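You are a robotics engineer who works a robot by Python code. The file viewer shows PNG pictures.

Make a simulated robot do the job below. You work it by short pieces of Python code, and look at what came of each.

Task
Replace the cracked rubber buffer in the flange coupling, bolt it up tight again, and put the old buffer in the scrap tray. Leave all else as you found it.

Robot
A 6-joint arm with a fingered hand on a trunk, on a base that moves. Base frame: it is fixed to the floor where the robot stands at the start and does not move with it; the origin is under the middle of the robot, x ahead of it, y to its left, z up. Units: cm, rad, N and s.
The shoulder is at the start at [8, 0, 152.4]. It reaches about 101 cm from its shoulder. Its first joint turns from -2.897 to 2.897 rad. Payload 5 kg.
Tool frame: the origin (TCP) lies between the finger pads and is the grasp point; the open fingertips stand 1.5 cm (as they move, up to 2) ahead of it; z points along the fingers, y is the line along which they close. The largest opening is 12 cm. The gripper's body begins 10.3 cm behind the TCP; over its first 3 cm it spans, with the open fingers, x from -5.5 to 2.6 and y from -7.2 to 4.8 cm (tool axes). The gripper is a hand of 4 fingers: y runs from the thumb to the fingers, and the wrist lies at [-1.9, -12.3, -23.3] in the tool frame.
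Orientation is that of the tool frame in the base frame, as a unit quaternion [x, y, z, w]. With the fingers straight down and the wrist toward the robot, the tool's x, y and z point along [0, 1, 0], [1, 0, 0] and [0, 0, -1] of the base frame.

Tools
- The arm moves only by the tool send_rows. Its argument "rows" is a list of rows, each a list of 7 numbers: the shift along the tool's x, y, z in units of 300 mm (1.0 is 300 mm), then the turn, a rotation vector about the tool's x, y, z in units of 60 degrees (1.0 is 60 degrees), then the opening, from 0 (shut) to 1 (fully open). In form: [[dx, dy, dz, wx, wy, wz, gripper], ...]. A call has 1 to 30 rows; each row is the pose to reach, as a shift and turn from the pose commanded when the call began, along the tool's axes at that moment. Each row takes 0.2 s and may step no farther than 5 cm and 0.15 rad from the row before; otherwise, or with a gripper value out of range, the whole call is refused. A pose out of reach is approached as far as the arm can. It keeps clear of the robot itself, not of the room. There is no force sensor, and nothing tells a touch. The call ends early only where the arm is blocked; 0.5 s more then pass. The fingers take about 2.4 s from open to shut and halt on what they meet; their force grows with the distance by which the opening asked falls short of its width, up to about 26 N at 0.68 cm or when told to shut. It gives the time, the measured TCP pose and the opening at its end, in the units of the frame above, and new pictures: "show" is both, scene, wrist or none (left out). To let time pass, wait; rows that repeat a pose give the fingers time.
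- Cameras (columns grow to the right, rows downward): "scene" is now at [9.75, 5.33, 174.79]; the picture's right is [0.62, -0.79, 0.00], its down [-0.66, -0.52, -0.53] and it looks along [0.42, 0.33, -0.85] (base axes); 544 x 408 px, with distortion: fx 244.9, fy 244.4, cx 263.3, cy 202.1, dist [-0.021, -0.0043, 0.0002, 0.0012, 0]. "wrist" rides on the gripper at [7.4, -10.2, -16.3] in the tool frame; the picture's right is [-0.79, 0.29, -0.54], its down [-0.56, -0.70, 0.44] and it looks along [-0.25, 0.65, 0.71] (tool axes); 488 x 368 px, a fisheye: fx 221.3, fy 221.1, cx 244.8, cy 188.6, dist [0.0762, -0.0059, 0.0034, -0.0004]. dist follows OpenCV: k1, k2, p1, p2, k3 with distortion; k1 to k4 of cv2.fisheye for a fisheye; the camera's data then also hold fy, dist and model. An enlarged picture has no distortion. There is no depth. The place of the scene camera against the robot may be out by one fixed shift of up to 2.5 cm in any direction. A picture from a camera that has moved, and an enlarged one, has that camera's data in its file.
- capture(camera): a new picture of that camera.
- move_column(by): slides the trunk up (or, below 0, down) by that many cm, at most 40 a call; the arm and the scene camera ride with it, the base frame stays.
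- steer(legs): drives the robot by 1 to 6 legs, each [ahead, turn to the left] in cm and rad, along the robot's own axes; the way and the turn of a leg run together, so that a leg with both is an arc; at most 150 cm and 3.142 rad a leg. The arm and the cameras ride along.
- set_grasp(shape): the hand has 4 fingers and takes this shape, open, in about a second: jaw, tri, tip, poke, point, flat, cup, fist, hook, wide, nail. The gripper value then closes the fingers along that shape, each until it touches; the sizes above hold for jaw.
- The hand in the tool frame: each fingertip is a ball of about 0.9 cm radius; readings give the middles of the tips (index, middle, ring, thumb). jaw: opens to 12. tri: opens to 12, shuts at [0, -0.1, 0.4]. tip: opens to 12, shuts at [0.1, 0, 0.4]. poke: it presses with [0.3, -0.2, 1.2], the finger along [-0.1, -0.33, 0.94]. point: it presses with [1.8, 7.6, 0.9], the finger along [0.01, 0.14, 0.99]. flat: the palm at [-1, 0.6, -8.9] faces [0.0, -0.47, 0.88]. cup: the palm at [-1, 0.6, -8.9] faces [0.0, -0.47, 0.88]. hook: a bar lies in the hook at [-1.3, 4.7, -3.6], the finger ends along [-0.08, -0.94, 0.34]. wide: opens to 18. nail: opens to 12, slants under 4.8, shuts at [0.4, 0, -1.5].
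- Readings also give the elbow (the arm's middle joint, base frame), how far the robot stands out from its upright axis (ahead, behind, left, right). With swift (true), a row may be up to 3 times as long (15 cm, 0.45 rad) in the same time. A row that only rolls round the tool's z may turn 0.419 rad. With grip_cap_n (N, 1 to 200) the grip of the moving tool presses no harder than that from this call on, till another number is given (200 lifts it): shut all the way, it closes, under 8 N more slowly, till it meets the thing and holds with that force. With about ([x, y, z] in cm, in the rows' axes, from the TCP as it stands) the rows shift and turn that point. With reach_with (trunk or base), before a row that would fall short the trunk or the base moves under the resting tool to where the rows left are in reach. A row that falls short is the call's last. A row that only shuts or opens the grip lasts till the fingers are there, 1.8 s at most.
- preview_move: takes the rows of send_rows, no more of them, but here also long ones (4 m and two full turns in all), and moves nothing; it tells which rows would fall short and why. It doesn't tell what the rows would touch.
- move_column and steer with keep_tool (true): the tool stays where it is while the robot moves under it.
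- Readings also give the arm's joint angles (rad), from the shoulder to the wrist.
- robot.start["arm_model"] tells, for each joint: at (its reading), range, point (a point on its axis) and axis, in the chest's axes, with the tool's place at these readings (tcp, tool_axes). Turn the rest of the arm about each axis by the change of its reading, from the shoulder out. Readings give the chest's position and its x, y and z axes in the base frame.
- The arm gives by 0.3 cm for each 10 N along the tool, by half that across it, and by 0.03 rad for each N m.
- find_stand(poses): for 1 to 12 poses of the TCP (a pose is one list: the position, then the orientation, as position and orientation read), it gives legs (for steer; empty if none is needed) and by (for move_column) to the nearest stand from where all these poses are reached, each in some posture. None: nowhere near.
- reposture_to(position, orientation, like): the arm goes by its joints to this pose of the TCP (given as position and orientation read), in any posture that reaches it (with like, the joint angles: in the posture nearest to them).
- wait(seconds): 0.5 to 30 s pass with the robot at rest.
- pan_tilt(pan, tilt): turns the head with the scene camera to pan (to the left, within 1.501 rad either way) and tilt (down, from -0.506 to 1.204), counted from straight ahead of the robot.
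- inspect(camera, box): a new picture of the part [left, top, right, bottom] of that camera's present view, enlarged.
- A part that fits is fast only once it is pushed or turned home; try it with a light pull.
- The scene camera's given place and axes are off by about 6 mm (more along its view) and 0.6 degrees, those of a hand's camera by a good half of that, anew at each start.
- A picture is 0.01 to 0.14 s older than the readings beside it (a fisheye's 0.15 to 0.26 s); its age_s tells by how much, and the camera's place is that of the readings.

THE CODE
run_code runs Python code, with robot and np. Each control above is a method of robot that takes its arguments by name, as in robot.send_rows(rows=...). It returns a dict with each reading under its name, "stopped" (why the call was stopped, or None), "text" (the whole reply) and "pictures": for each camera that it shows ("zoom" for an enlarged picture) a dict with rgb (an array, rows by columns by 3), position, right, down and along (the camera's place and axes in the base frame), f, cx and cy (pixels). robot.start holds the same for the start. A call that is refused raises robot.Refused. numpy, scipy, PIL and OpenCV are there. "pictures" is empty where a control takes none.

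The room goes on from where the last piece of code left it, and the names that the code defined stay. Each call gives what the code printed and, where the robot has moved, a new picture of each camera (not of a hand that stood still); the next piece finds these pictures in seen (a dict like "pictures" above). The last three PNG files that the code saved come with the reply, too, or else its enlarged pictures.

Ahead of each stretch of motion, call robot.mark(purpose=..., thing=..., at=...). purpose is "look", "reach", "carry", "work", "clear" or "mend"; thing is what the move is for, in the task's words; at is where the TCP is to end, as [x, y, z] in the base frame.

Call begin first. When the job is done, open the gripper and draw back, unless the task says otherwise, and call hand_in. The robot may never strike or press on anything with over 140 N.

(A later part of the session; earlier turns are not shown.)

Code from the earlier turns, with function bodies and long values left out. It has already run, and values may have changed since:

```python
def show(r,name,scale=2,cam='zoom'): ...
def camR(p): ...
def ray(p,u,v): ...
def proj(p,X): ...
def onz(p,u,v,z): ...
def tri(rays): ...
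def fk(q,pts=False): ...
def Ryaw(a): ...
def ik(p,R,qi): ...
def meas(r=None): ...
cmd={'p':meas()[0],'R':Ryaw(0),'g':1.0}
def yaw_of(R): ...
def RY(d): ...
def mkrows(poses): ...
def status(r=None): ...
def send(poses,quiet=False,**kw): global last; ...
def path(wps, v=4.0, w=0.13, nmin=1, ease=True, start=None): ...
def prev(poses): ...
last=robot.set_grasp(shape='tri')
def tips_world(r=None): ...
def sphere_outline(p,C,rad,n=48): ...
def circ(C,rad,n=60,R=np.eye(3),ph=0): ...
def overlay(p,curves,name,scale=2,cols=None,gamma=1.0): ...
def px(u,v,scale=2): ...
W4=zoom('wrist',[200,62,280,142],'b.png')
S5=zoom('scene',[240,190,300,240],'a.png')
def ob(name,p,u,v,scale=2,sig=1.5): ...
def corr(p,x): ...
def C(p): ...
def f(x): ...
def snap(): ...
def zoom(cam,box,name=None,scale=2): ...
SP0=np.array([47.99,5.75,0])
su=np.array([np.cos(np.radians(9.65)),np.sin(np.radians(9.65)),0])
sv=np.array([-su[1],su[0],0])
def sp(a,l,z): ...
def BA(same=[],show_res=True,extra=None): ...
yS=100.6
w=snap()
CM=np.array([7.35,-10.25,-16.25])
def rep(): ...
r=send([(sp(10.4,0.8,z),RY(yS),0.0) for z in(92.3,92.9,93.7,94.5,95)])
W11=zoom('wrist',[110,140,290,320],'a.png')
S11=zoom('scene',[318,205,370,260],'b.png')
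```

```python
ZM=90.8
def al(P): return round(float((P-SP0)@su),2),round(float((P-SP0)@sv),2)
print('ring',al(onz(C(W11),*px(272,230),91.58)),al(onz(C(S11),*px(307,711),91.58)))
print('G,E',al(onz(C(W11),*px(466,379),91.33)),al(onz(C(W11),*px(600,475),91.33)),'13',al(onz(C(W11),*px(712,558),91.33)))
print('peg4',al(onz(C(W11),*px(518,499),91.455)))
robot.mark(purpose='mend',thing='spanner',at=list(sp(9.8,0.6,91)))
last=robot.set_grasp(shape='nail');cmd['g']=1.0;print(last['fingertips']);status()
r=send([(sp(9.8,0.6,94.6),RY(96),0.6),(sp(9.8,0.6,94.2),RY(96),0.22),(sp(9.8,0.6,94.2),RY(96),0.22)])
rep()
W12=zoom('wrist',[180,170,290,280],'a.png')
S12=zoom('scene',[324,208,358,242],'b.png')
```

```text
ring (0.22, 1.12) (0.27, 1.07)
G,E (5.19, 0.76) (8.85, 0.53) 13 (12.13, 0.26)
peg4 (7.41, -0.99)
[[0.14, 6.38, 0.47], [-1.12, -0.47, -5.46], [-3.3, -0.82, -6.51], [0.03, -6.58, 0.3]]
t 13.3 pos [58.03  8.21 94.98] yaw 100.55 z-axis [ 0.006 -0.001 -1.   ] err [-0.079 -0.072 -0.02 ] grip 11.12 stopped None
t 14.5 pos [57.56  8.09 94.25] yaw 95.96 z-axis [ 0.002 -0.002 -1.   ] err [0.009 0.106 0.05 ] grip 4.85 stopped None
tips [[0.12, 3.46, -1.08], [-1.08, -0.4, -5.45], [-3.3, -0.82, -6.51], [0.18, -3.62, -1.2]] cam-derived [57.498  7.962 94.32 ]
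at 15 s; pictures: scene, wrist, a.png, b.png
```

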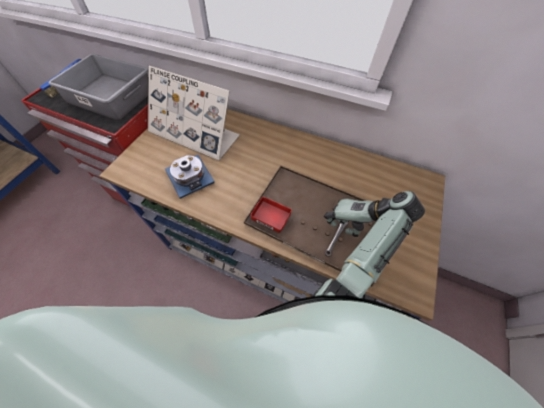

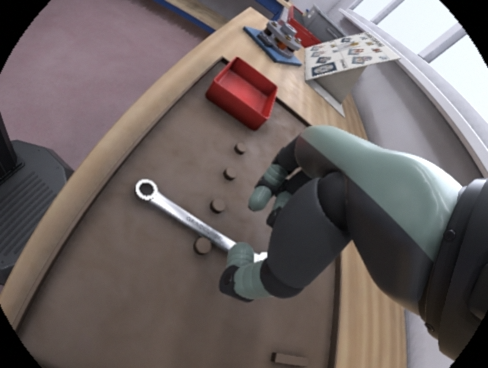

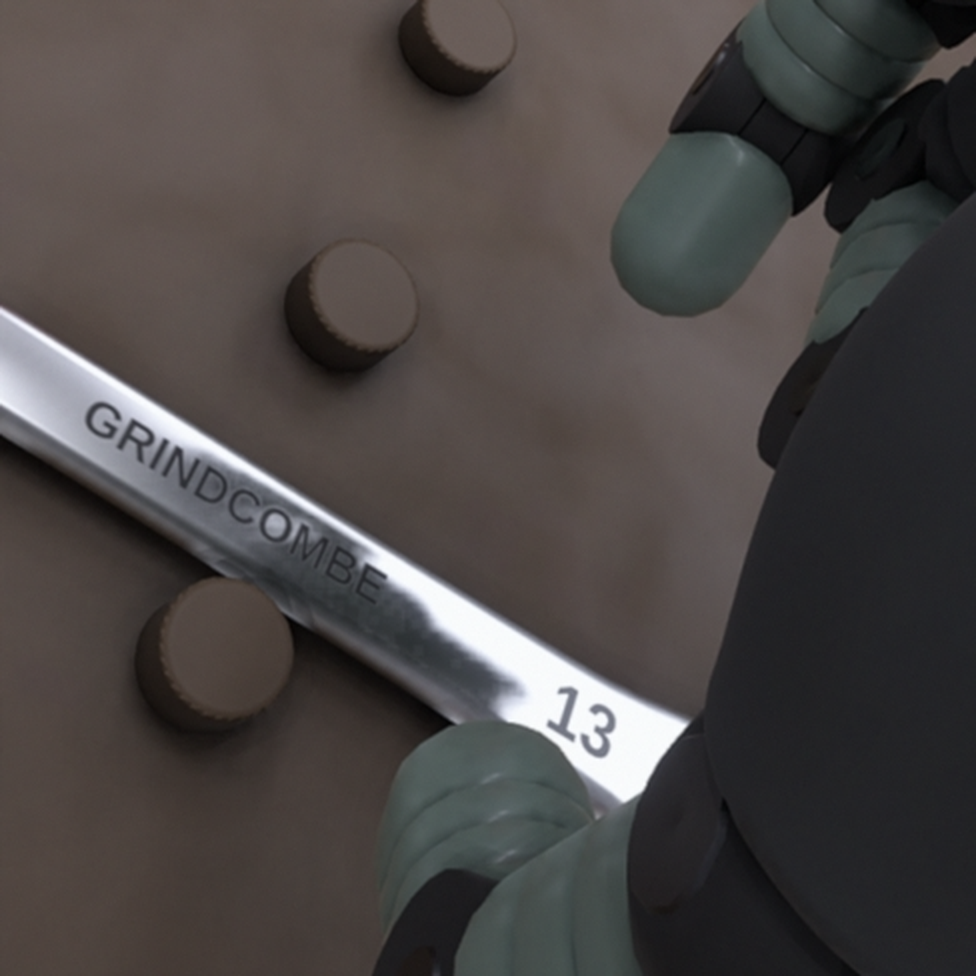

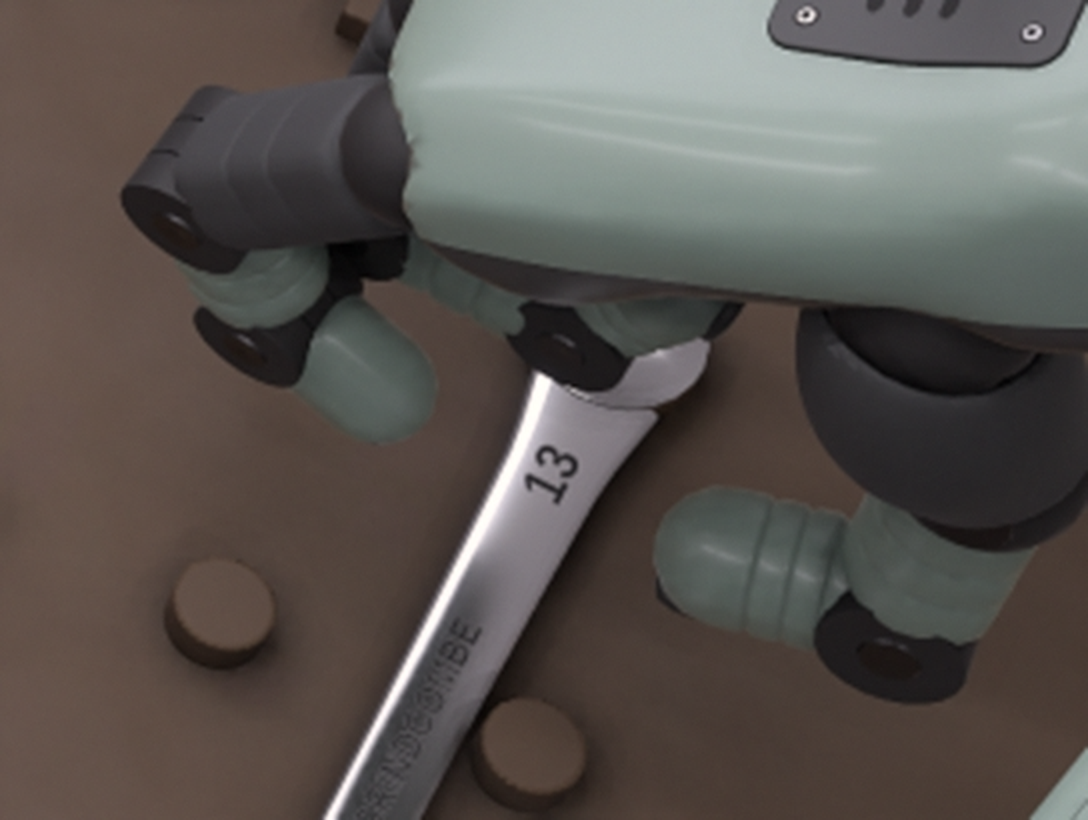

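```python
yS=95.6
r=send([(sp(10.1,0.45,93.2),RY(yS),0.22),(sp(10.1,0.45,92.2),RY(yS),0.22),(sp(10.1,0.45,91.4),RY(yS),0.22),(sp(10.1,0.45,91.0),RY(yS),0.22)])
rep()
W13=zoom('wrist',[190,180,280,270],'a.png')
S13=zoom('scene',[326,213,354,241],'b.png')
```

```text
t 16.3 pos [57.96  7.89 90.81] yaw 95.73 z-axis [-0.002 -0.002 -1.   ] err [ 0.088  0.003 -0.19 ] grip 2.6 stopped None
tips [[0.39, 2.22, -1.51], [-1.07, -0.41, -5.56], [-3.24, -0.83, -6.67], [0.31, -2.3, -1.57]] cam-derived [57.805  7.888 91.   ]
at 16 s; pictures: scene, wrist, a.png, b.png
```

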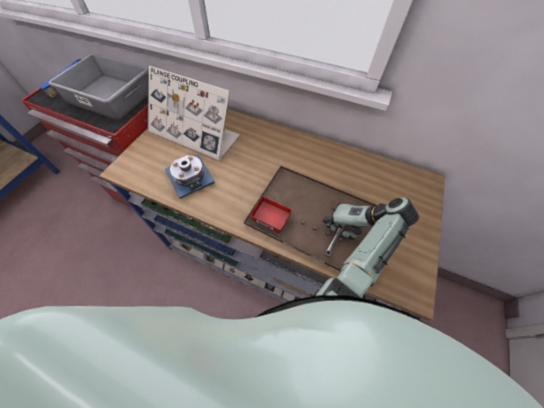

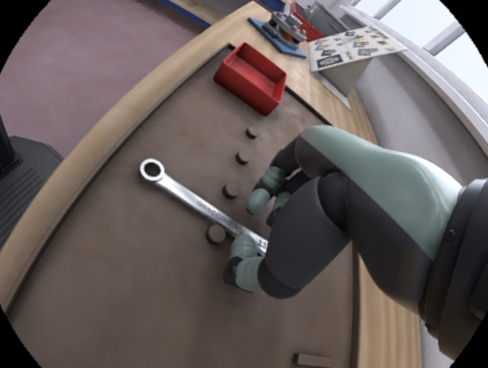

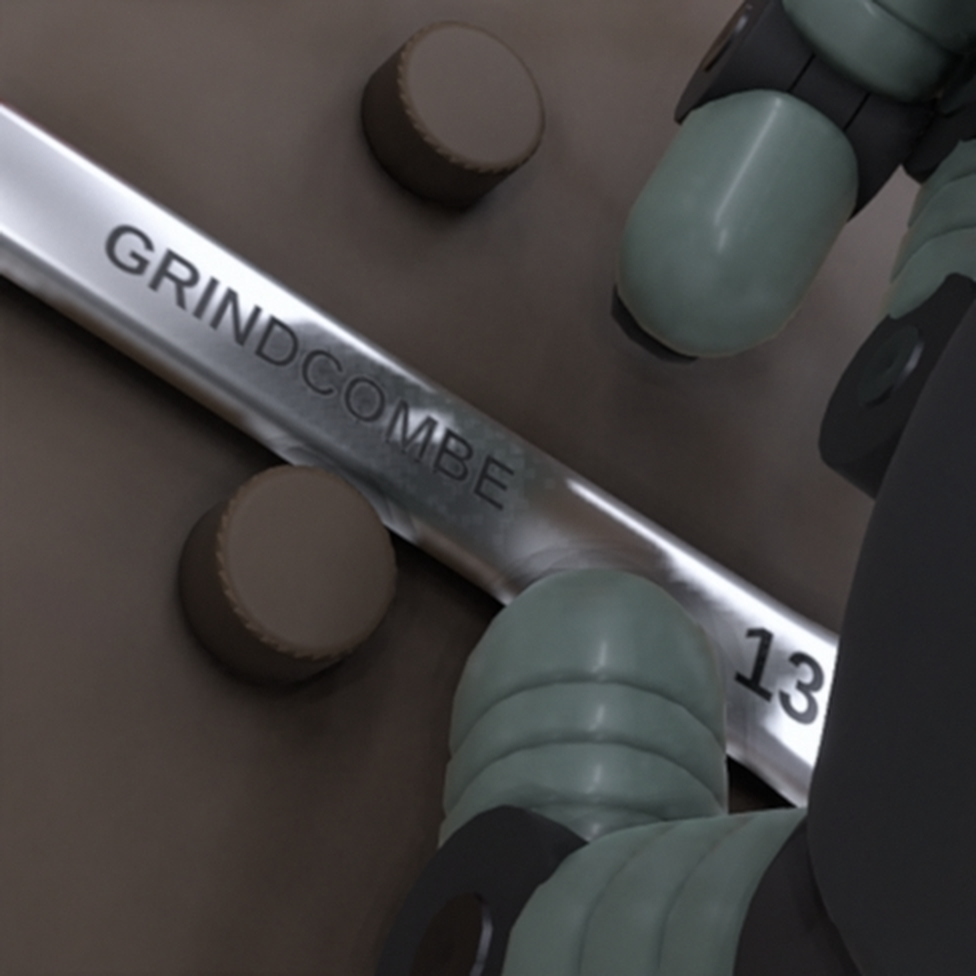

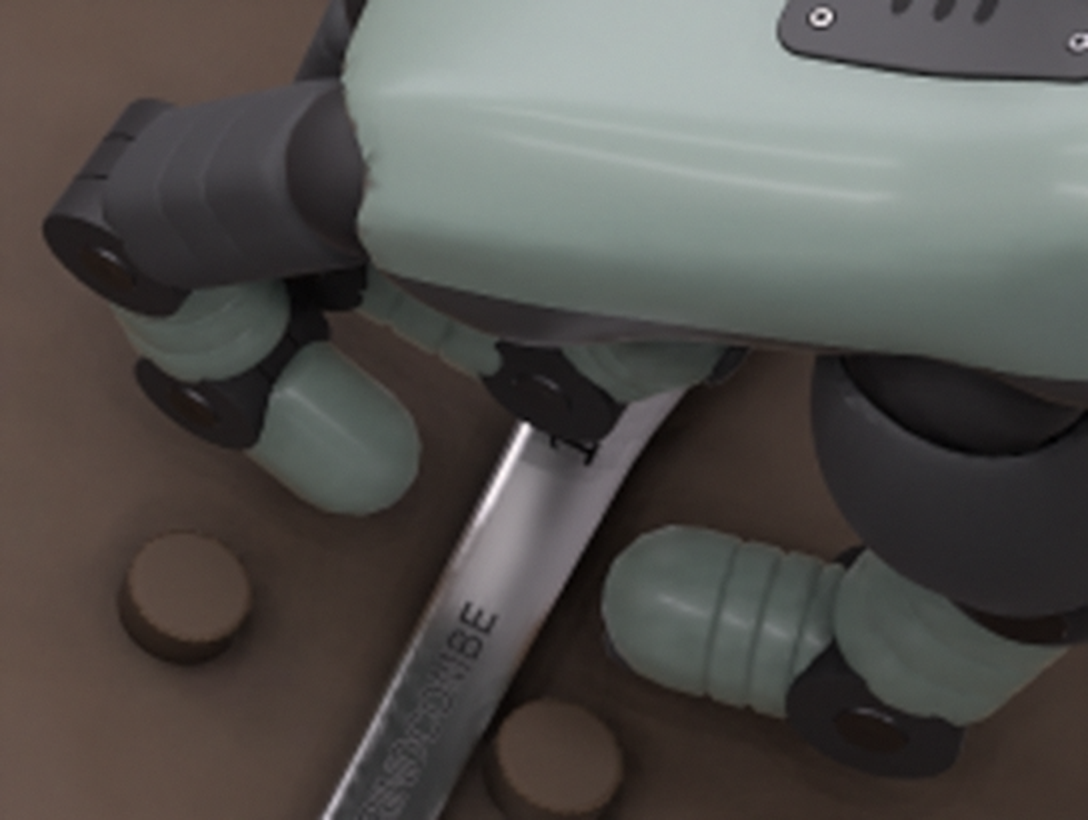

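```python
r=send([(sp(10.1,0.47,90.5),RY(yS),0.22),(sp(10.1,0.47,90.1),RY(yS),0.22)])
rep();print(fk(np.array(last['joint angles']))[0]+[0,0,152.39])
W14=zoom('wrist',[200,180,280,270],'a.png')
S14=zoom('scene',[326,213,354,241],'b.png')
```

```text
t 17.0 pos [57.95  7.85 90.08] yaw 95.73 z-axis [-0.002 -0.002 -1.   ] err [ 0.082 -0.056 -0.02 ] grip 2.6 stopped None
tips [[0.39, 2.22, -1.51], [-1.07, -0.41, -5.56], [-3.24, -0.83, -6.67], [0.31, -2.3, -1.57]] cam-derived [57.905  7.858 90.22 ]
[57.852  7.81  90.083]
at 17 s; pictures: scene, wrist, a.png, b.png
```

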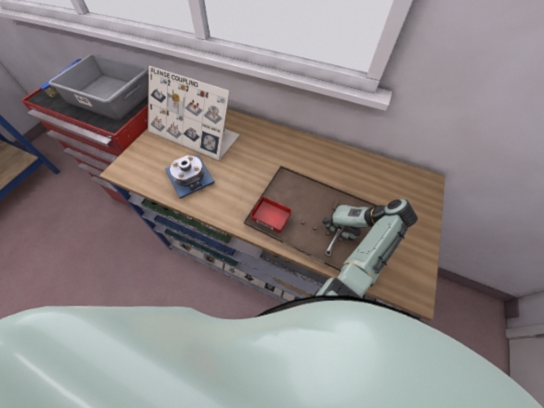

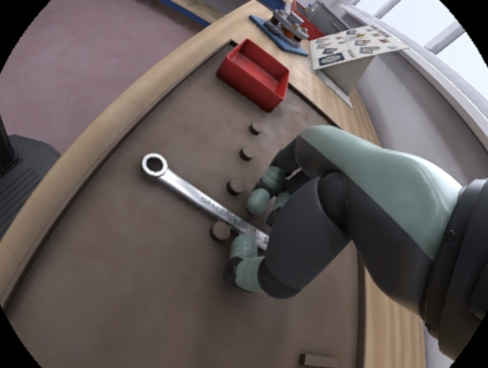

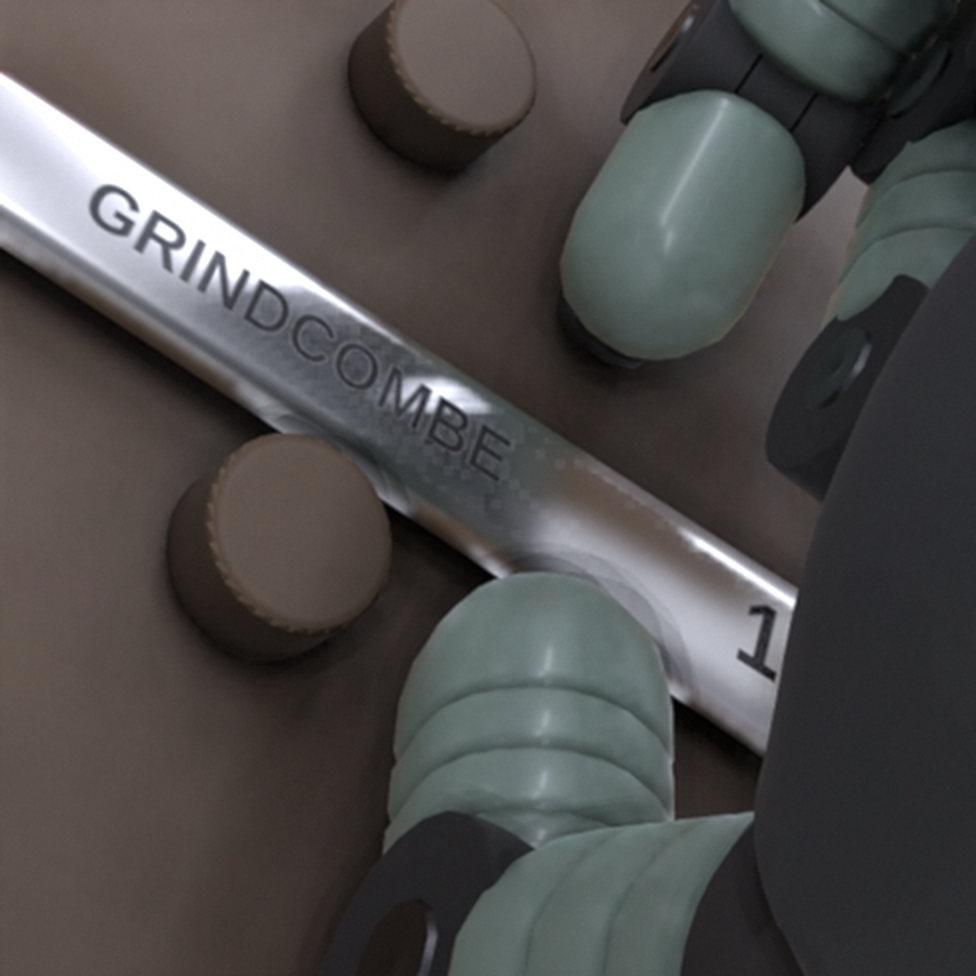

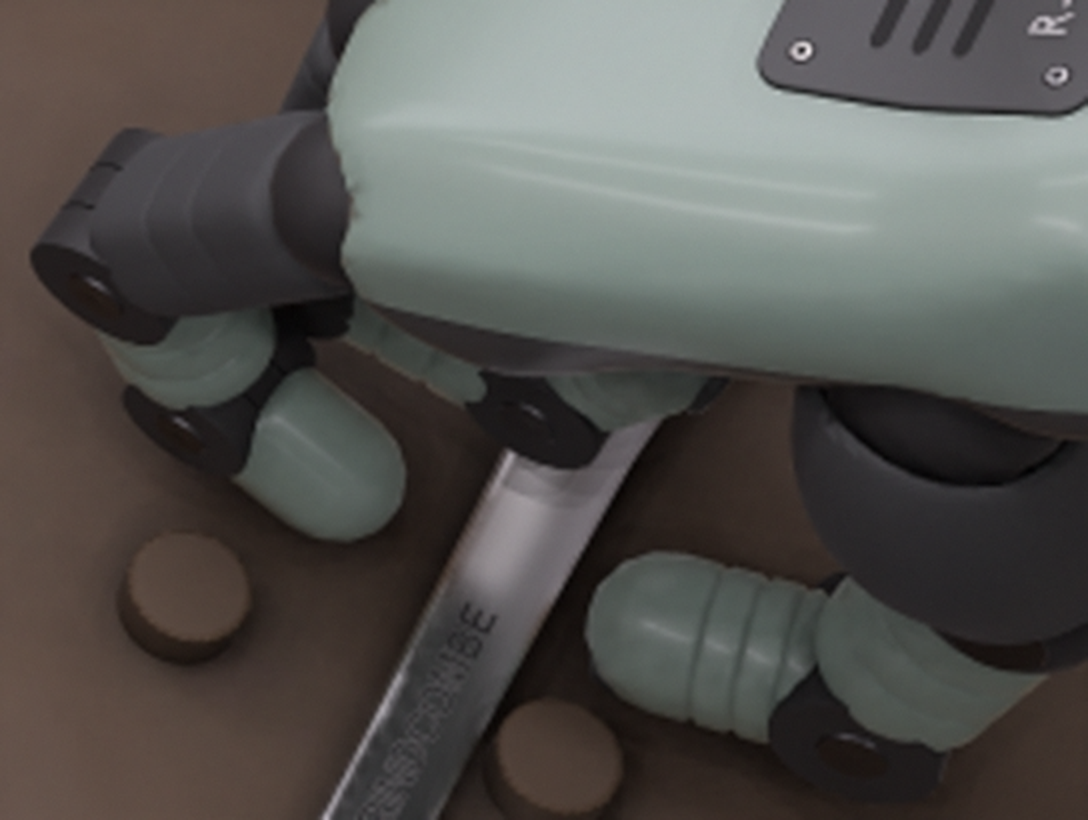

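```python
r=send([(sp(10.1,0.47,89.88),RY(yS),0.22)])
rep();print(fk(np.array(last['joint angles']))[0]+[0,0,152.39])
r=send([(sp(10.1,0.47,89.88),RY(yS),0.0)],grip_cap_n=7)
rep();print(fk(np.array(last['joint angles']))[0]+[0,0,152.39])
W15=zoom('wrist',[130,140,290,300],'a.png')
S15=zoom('scene',[326,213,354,241],'b.png')
```

```text
t 17.4 pos [57.92  7.96 90.1 ] yaw 95.73 z-axis [ 0.  0. -1.] err [0.052 0.054 0.22 ] grip 2.61 stopped None
tips [[0.39, 2.22, -1.51], [-1.07, -0.41, -5.56], [-3.24, -0.83, -6.67], [0.31, -2.3, -1.57]] cam-derived [57.815  7.858 89.88 ]
[57.939  7.858 90.009]
t 19.1 pos [57.95  7.92 90.06] yaw 95.62 z-axis [ 0.  0. -1.] err [0.082 0.014 0.18 ] grip 0.84 stopped None
tips [[0.58, 1.07, -1.48], [-1.07, -0.39, -6.32], [-3.24, -0.89, -7.08], [0.32, -1.73, -1.69]] cam-derived [57.825  7.828 89.85 ]
[57.961  7.816 89.949]
at 19 s; pictures: scene, wrist, a.png, b.png
```

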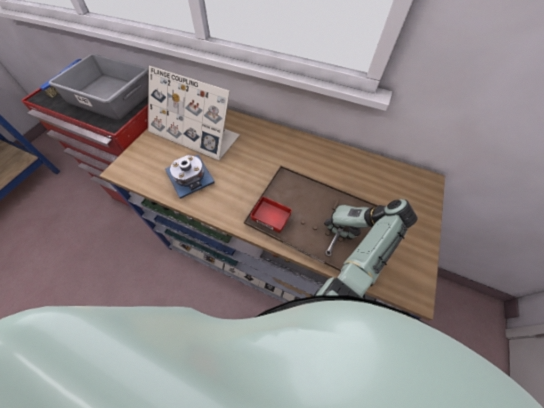

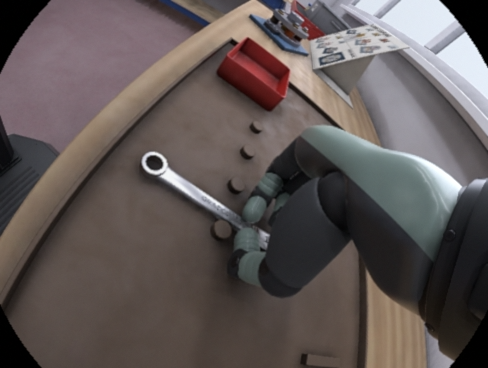

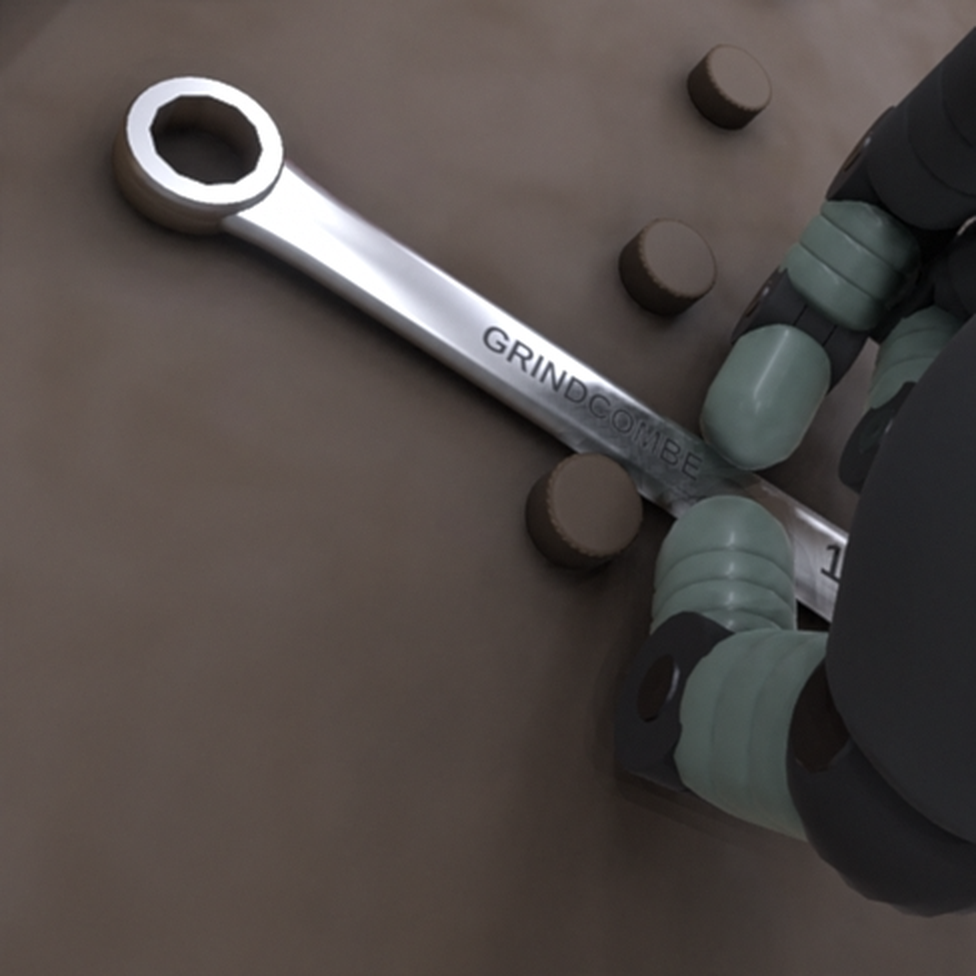

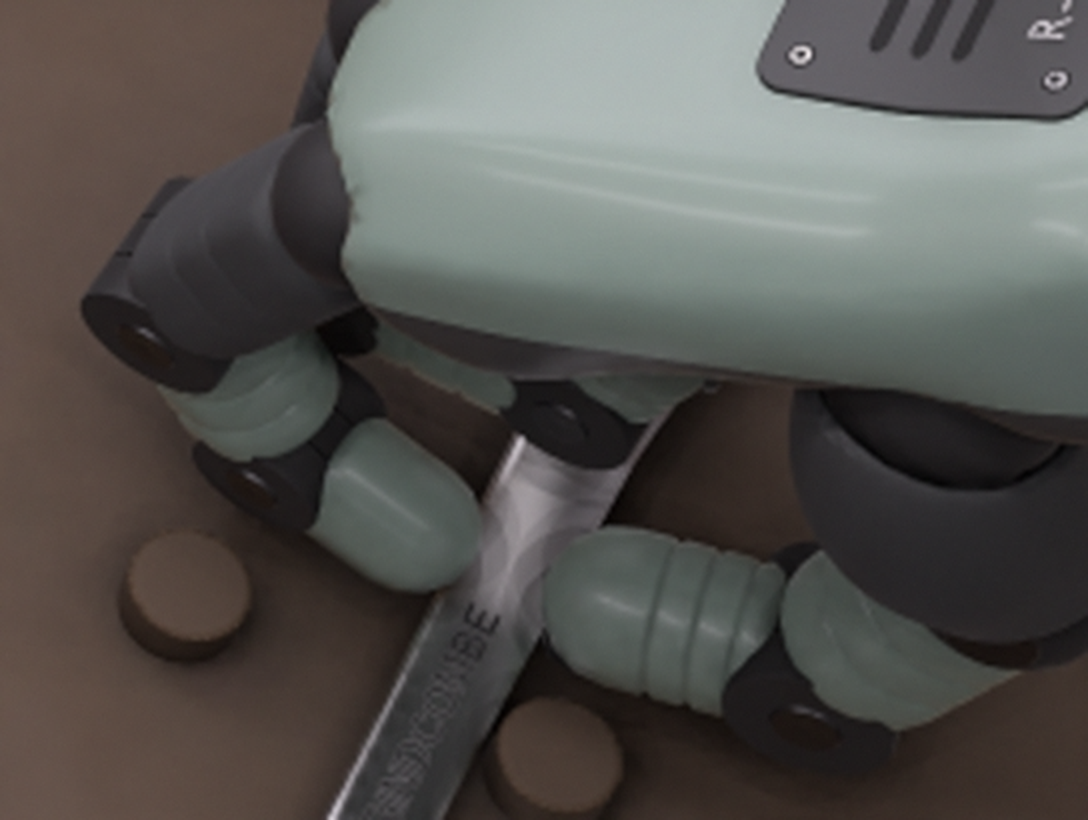

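```python
robot.mark(purpose='carry',thing='spanner',at=list(sp(10.1,0.47,93)))
r=send([(sp(10.1,0.47,z),RY(yS),0.0) for z in(90.3,90.9,91.6,92.4,93)])
rep()
W16=zoom('wrist',[130,140,290,300],'a.png')
S16=zoom('scene',[318,205,370,260],'b.png')
```

```text
t 20.6 pos [57.78  7.87 92.94] yaw 95.62 z-axis [ 0.    -0.002 -1.   ] err [-0.088 -0.036 -0.06 ] grip 0.53 stopped None
tips [[0.56, 0.98, -1.51], [-1.11, -0.27, -6.75], [-3.26, -0.51, -7.68], [0.23, -1.62, -1.59]] cam-derived [57.755  7.988 93.04 ]
at 21 s; pictures: scene, wrist, a.png, b.png
```

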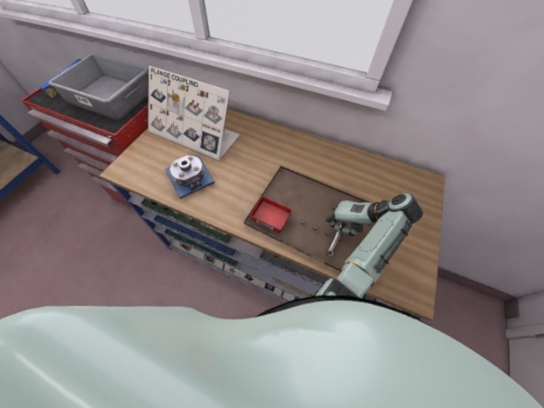

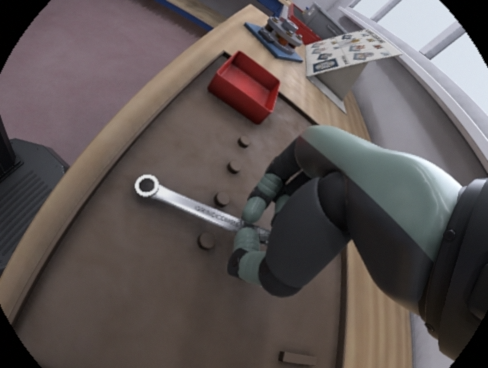

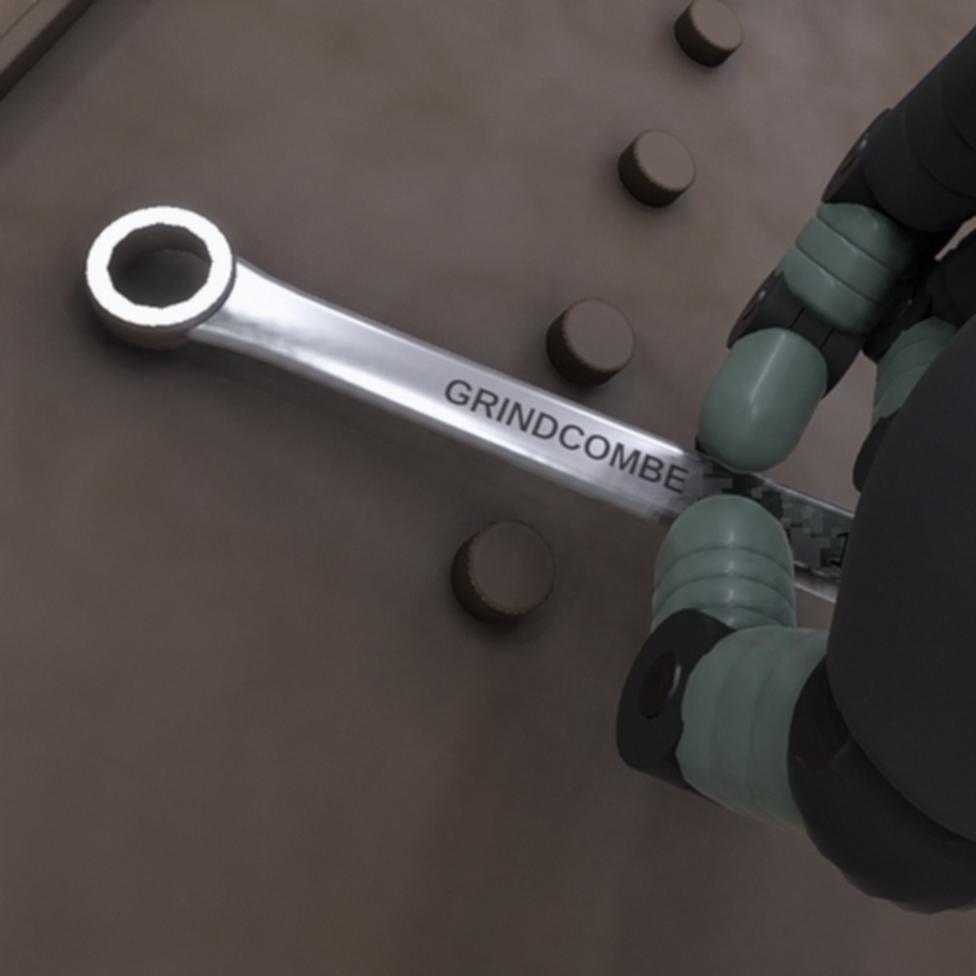

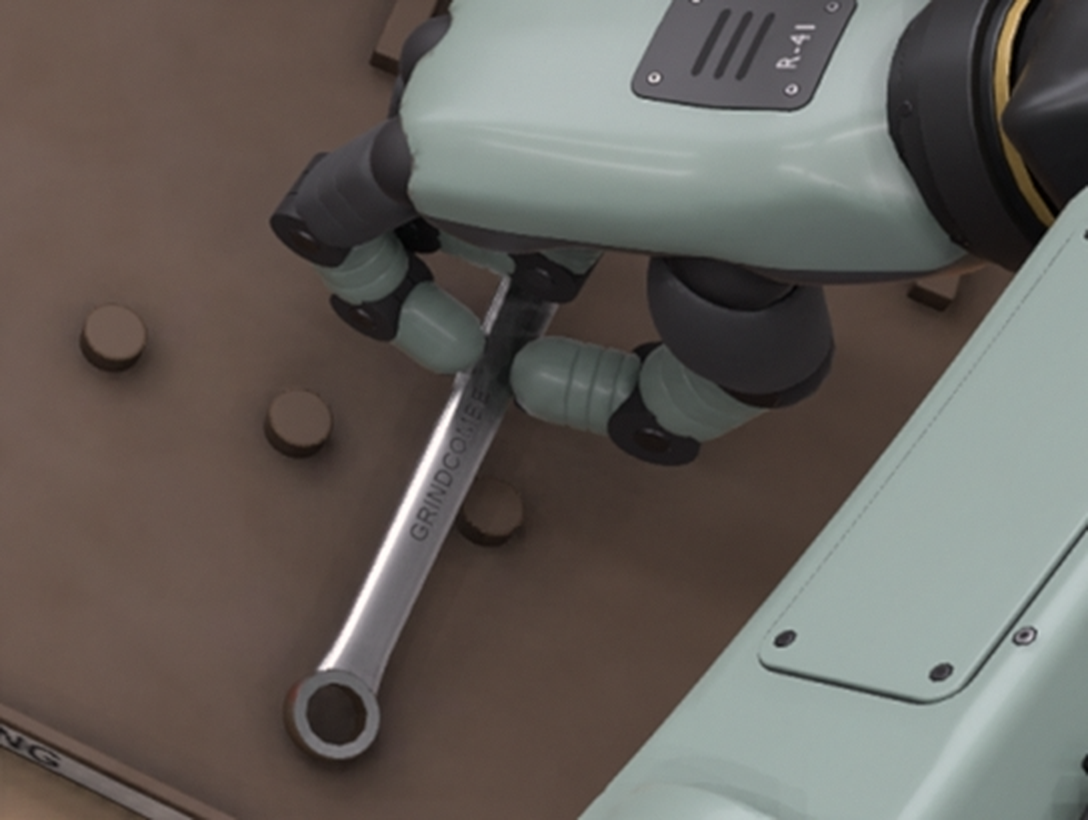

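```python
robot.mark(purpose='mend',thing='spanner',at=list(sp(10.9,0.9,89.9)))
r=send([(sp(10.7,0.6,92.3),RY(yS),0.0),(sp(11.6,0.8,91.3),RY(yS),0.0),(sp(12.2,0.9,90.4),RY(yS),0.0),(sp(12.2,0.9,90.05),RY(yS),0.0),(sp(12.2,0.9,90.05),RY(yS),0.2)])
rep()
W17=zoom('wrist',[130,140,290,300],'a.png')
S17=zoom('scene',[318,205,370,260],'b.png')
```

```text
t 22.9 pos [59.8   8.67 90.02] yaw 95.84 z-axis [ 0.002 -0.002 -1.   ] err [-0.067 -0.012 -0.03 ] grip 3.03 stopped None
tips [[0.41, 2.31, -1.51], [-1.16, -0.38, -5.65], [-3.32, -0.9, -6.59], [0.24, -2.59, -1.65]] cam-derived [59.825  8.718 90.04 ]
at 23 s; pictures: scene, wrist, a.png, b.png
```

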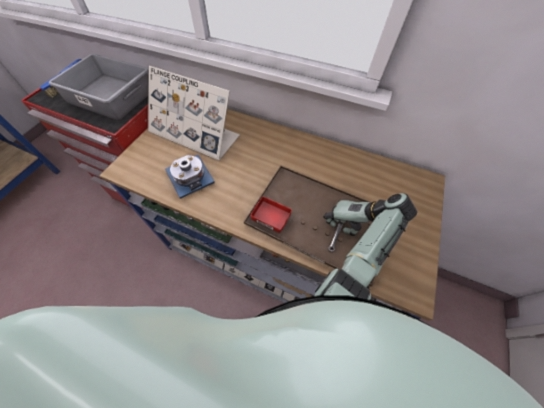

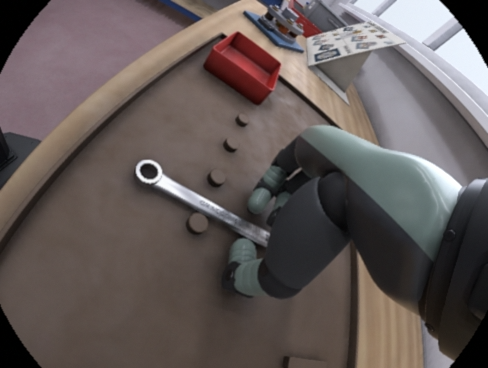

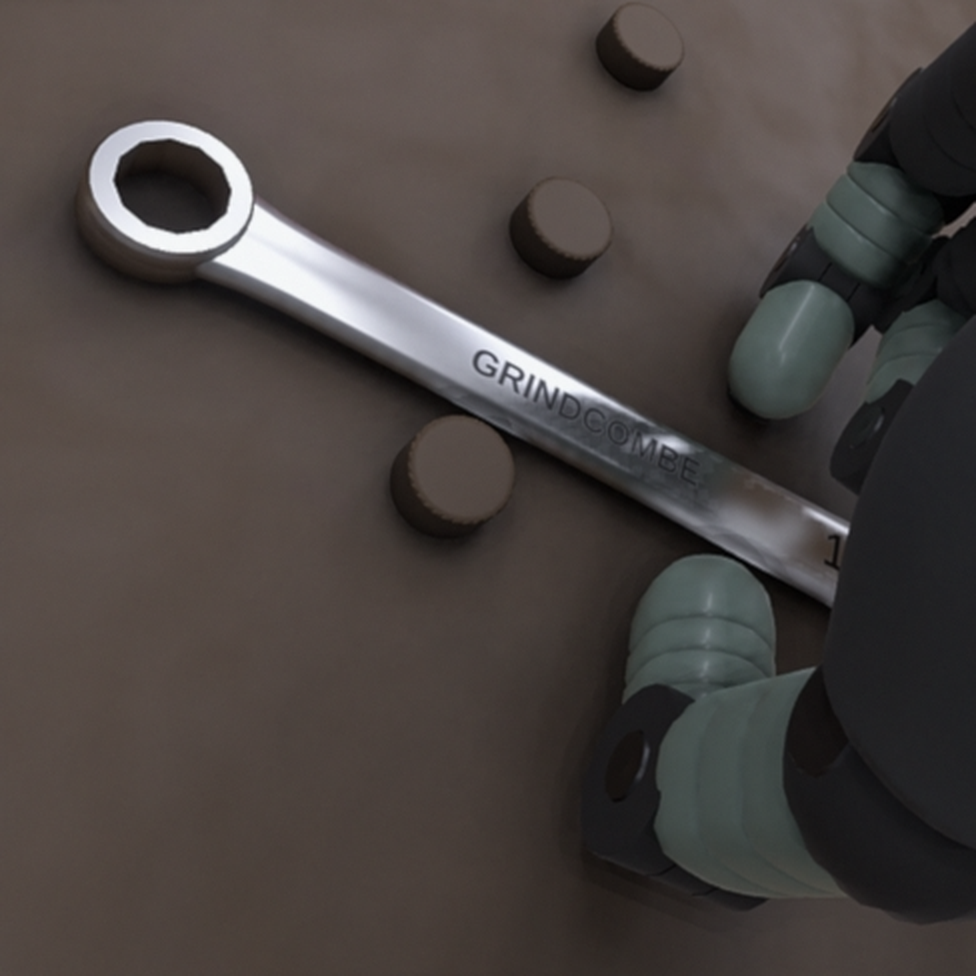

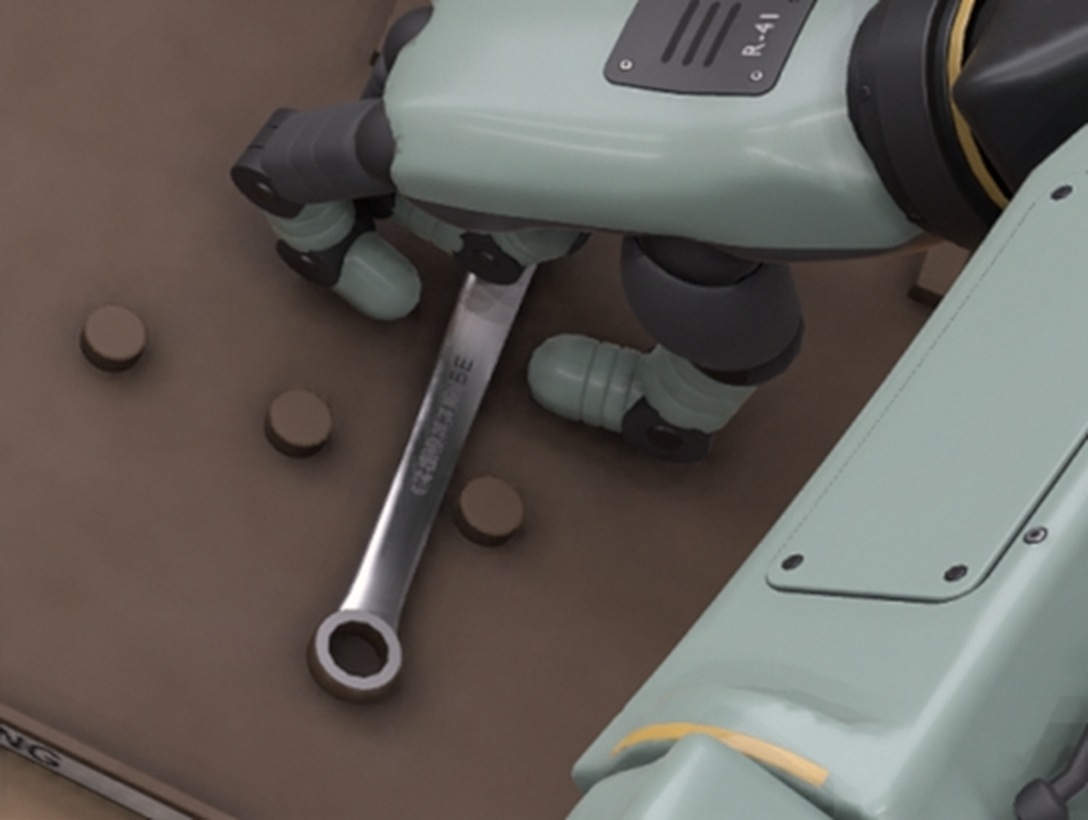

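```python
rg=onz(C(W17),*px(172,187),91.58);E=onz(C(W17),*px(688,470),91.33)
print('ring',al(rg),al(onz(C(S17),*px(357,648),91.58)),'G,E',al(onz(C(W17),*px(486,365),91.33)),al(E))
d=(E-rg)[:2];d/=np.linalg.norm(d);yS=np.degrees(np.arctan2(d[1],d[0]))+90;print(yS)
g=np.r_[rg[:2]+d*(8.0+0.4),89.9];print(g,al(g))
yS=yS-1.5
r=send([((g+cmd['p'])/2+[0,0,0.1],RY((yS+95.6)/2),0.2),(g,RY(yS),0.2),(g,RY(yS),0.0)],grip_cap_n=16)
rep()
robot.mark(purpose='carry',thing='spanner',at=list(g+[0,0,3]))
r=send([(g+[0,0,z],RY(yS),0.0) for z in(0.4,1.0,1.7,2.5,3.1)])
rep()
W18=zoom('wrist',[130,140,290,300],'a.png')
S18=zoom('scene',[318,205,370,260],'b.png')
```

```text
ring (2.36, 0.56) (2.34, 0.58) G,E (7.3, 0.72) (10.97, 0.87)
101.70247769287313
[58.447  8.404 89.9  ] (10.75, 0.86)
t 25.1 pos [58.38  8.42 89.84] yaw 100.10 z-axis [-0.002 -0.    -1.   ] err [-0.067  0.016 -0.06 ] grip 0.99 stopped None
tips [[0.44, 0.91, -1.51], [-1.16, -0.38, -5.65], [-3.32, -0.9, -6.59], [0.26, -1.98, -1.69]] cam-derived [58.328  8.48  90.09 ]
t 26.6 pos [58.49  8.38 93.02] yaw 100.10 z-axis [-0.002 -0.    -1.   ] err [ 0.043 -0.024  0.02 ] grip 0.03 stopped None
tips [[0.58, 0.48, -1.55], [-1.06, -0.44, -6.62], [-3.25, -0.69, -7.46], [0.12, -1.77, -1.49]] cam-derived [58.218  8.44  92.89 ]
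at 27 s; pictures: scene, wrist, a.png, b.png
```

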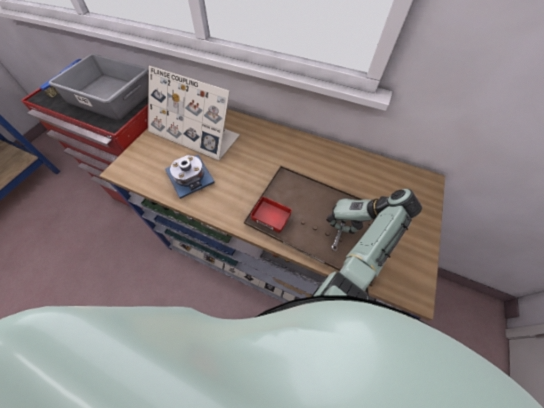

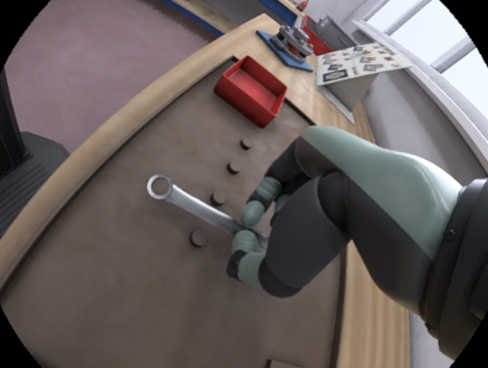

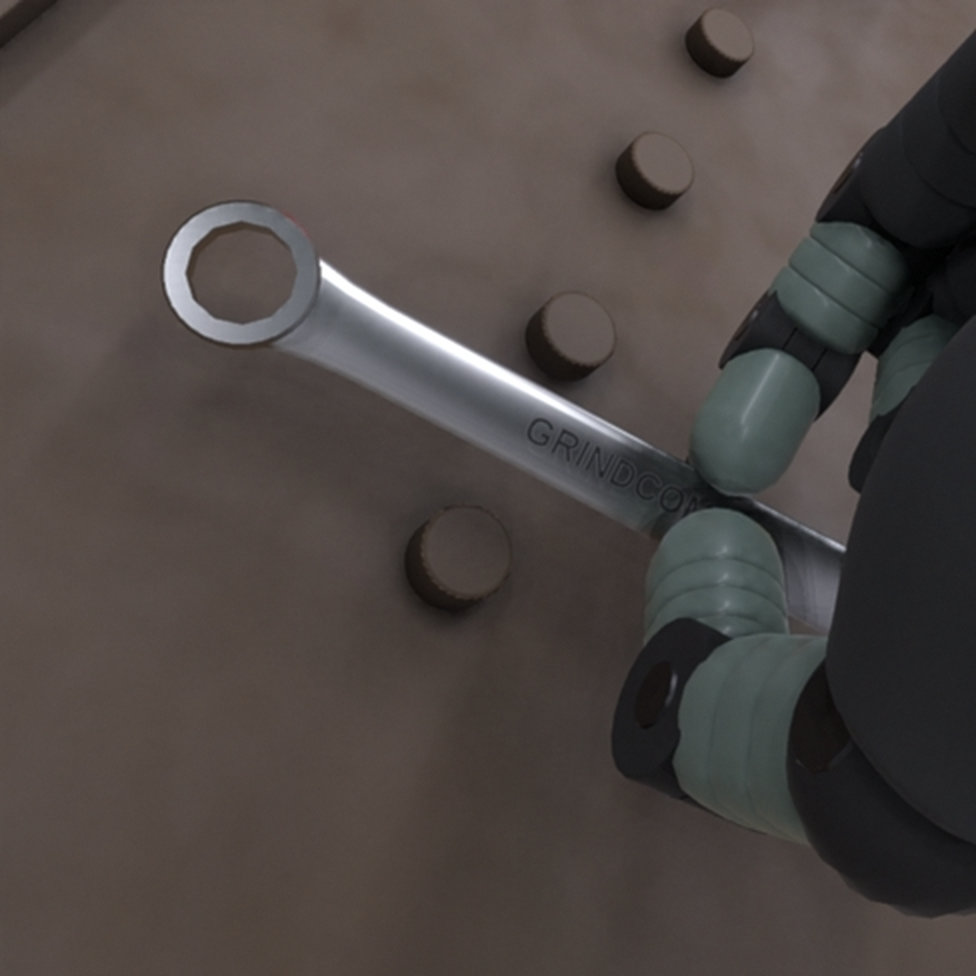

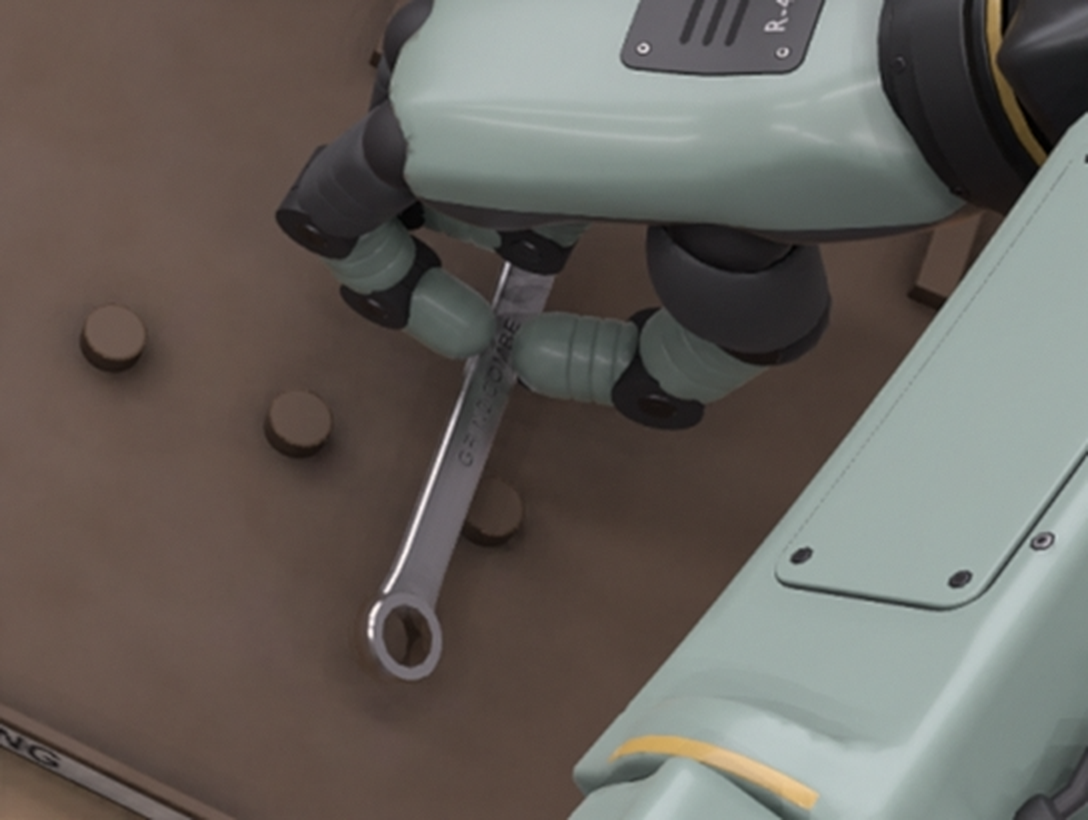

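```python
a,e=tri([ray(C(W18),*px(241,273)),ray(C(S18),*px(407,637))]);b,e2=tri([ray(C(W18),*px(540,433)),ray(C(S18),*px(467,459))])
print('ring',a,e,'G',b,e2,(b-a)/np.linalg.norm(b-a),'tool',cmd['R'].T@(a-cmd['p']))
TR={}
for k,(s,w) in {'FL':((229,405),(447,110)),'BL':((424,111),(861,478)),'BR':((890,315),(708,820)),'FR':((716,641),(181,378))}.items():
    TR[k],e=tri([ray(C(S5),*px(*s)),ray(C(W4),*px(*w))]);print(k,TR[k],e)
W19=zoom('wrist',[140,165,182,207],'a.png')
```

```text
ring [50.201  5.885 93.58 ] [0.01, 0.01] G [54.968  7.007 93.855] [0.01, 0.01] [0.972 0.229 0.056] tool [ 8.562 -1.019 -0.58 ]
FL [41.902 37.311 94.199] [0.06, 0.06]
BL [51.254 38.933 94.122] [0.11, 0.11]
BR [53.42  26.797 94.187] [0.06, 0.06]
FR [43.974 24.963 94.43 ] [0.02, 0.02]
at 27 s; pictures: a.png
```

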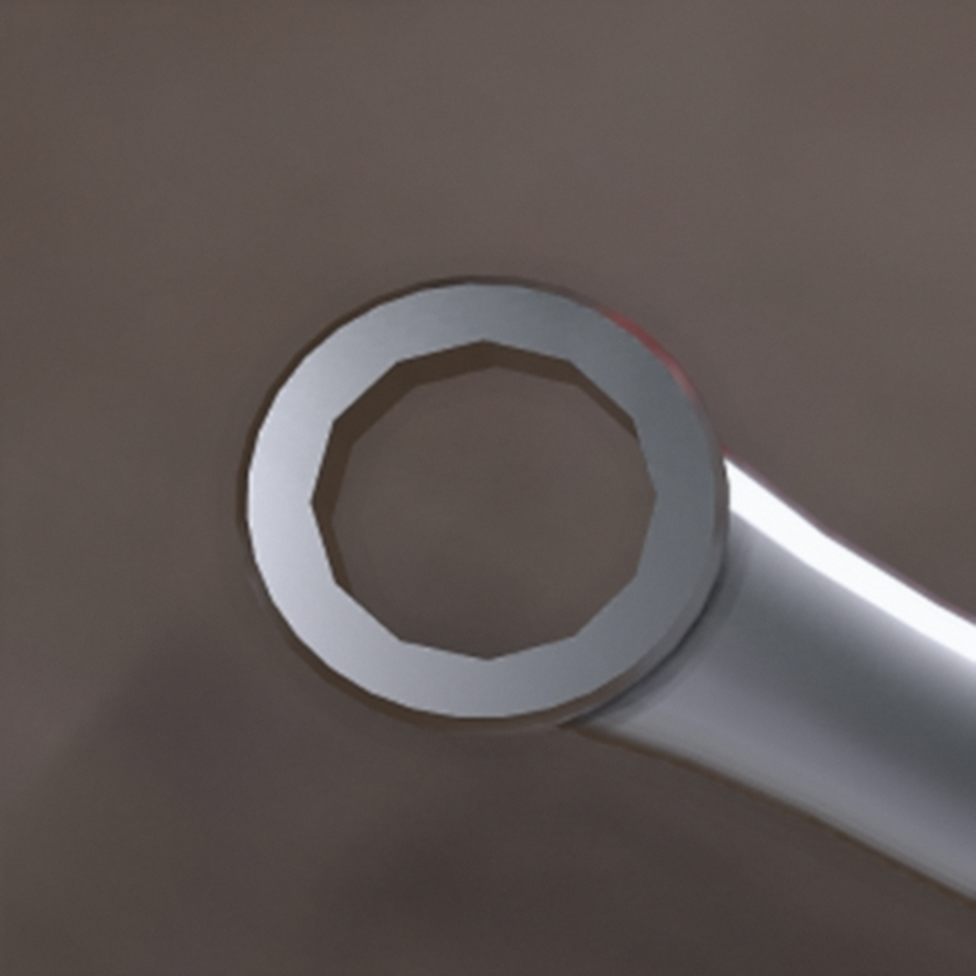

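```python
TC=np.mean(list(TR.values()),axis=0);tu=(TR['BL']-TR['FL']+TR['BR']-TR['FR']);tu[2]=0;tu/=np.linalg.norm(tu);tv=np.array([-tu[1],tu[0],0]);print(TC,np.degrees(np.arctan2(tu[1],tu[0])))
def tp(a,l,z): return np.r_[(TC+a*tu+l*tv)[:2],z]
robot.mark(purpose='carry',thing='spanner',at=list(tp(0.45,0.65,93.5)))
r=send(path([(cmd['p']+[-0.8,2,2.6],100,0),((52,22,97),98,0),(tp(0.6,-0.5,96.6),97.3,0),(tp(0.45,0.65,95.2),97.3,0)],v=2.8))
rep()
W20=zoom('wrist',[130,140,290,300],'a.png')
S20=zoom('scene',[235,180,305,250],'b.png')
```

```text
[47.637 32.001 94.234] 10.417778189324364
t 29.4 pos [47.83 32.72 95.06] yaw 97.34 z-axis [ 0.002  0.    -1.   ] err [-0.132 -0.002 -0.14 ] grip 0.0 stopped None
tips [[0.58, 0.48, -1.55], [-1.08, -0.28, -6.9], [-3.31, -0.5, -7.73], [0.12, -1.77, -1.49]] cam-derived [47.808 32.791 95.09 ]
at 29 s; pictures: scene, wrist, a.png, b.png
```

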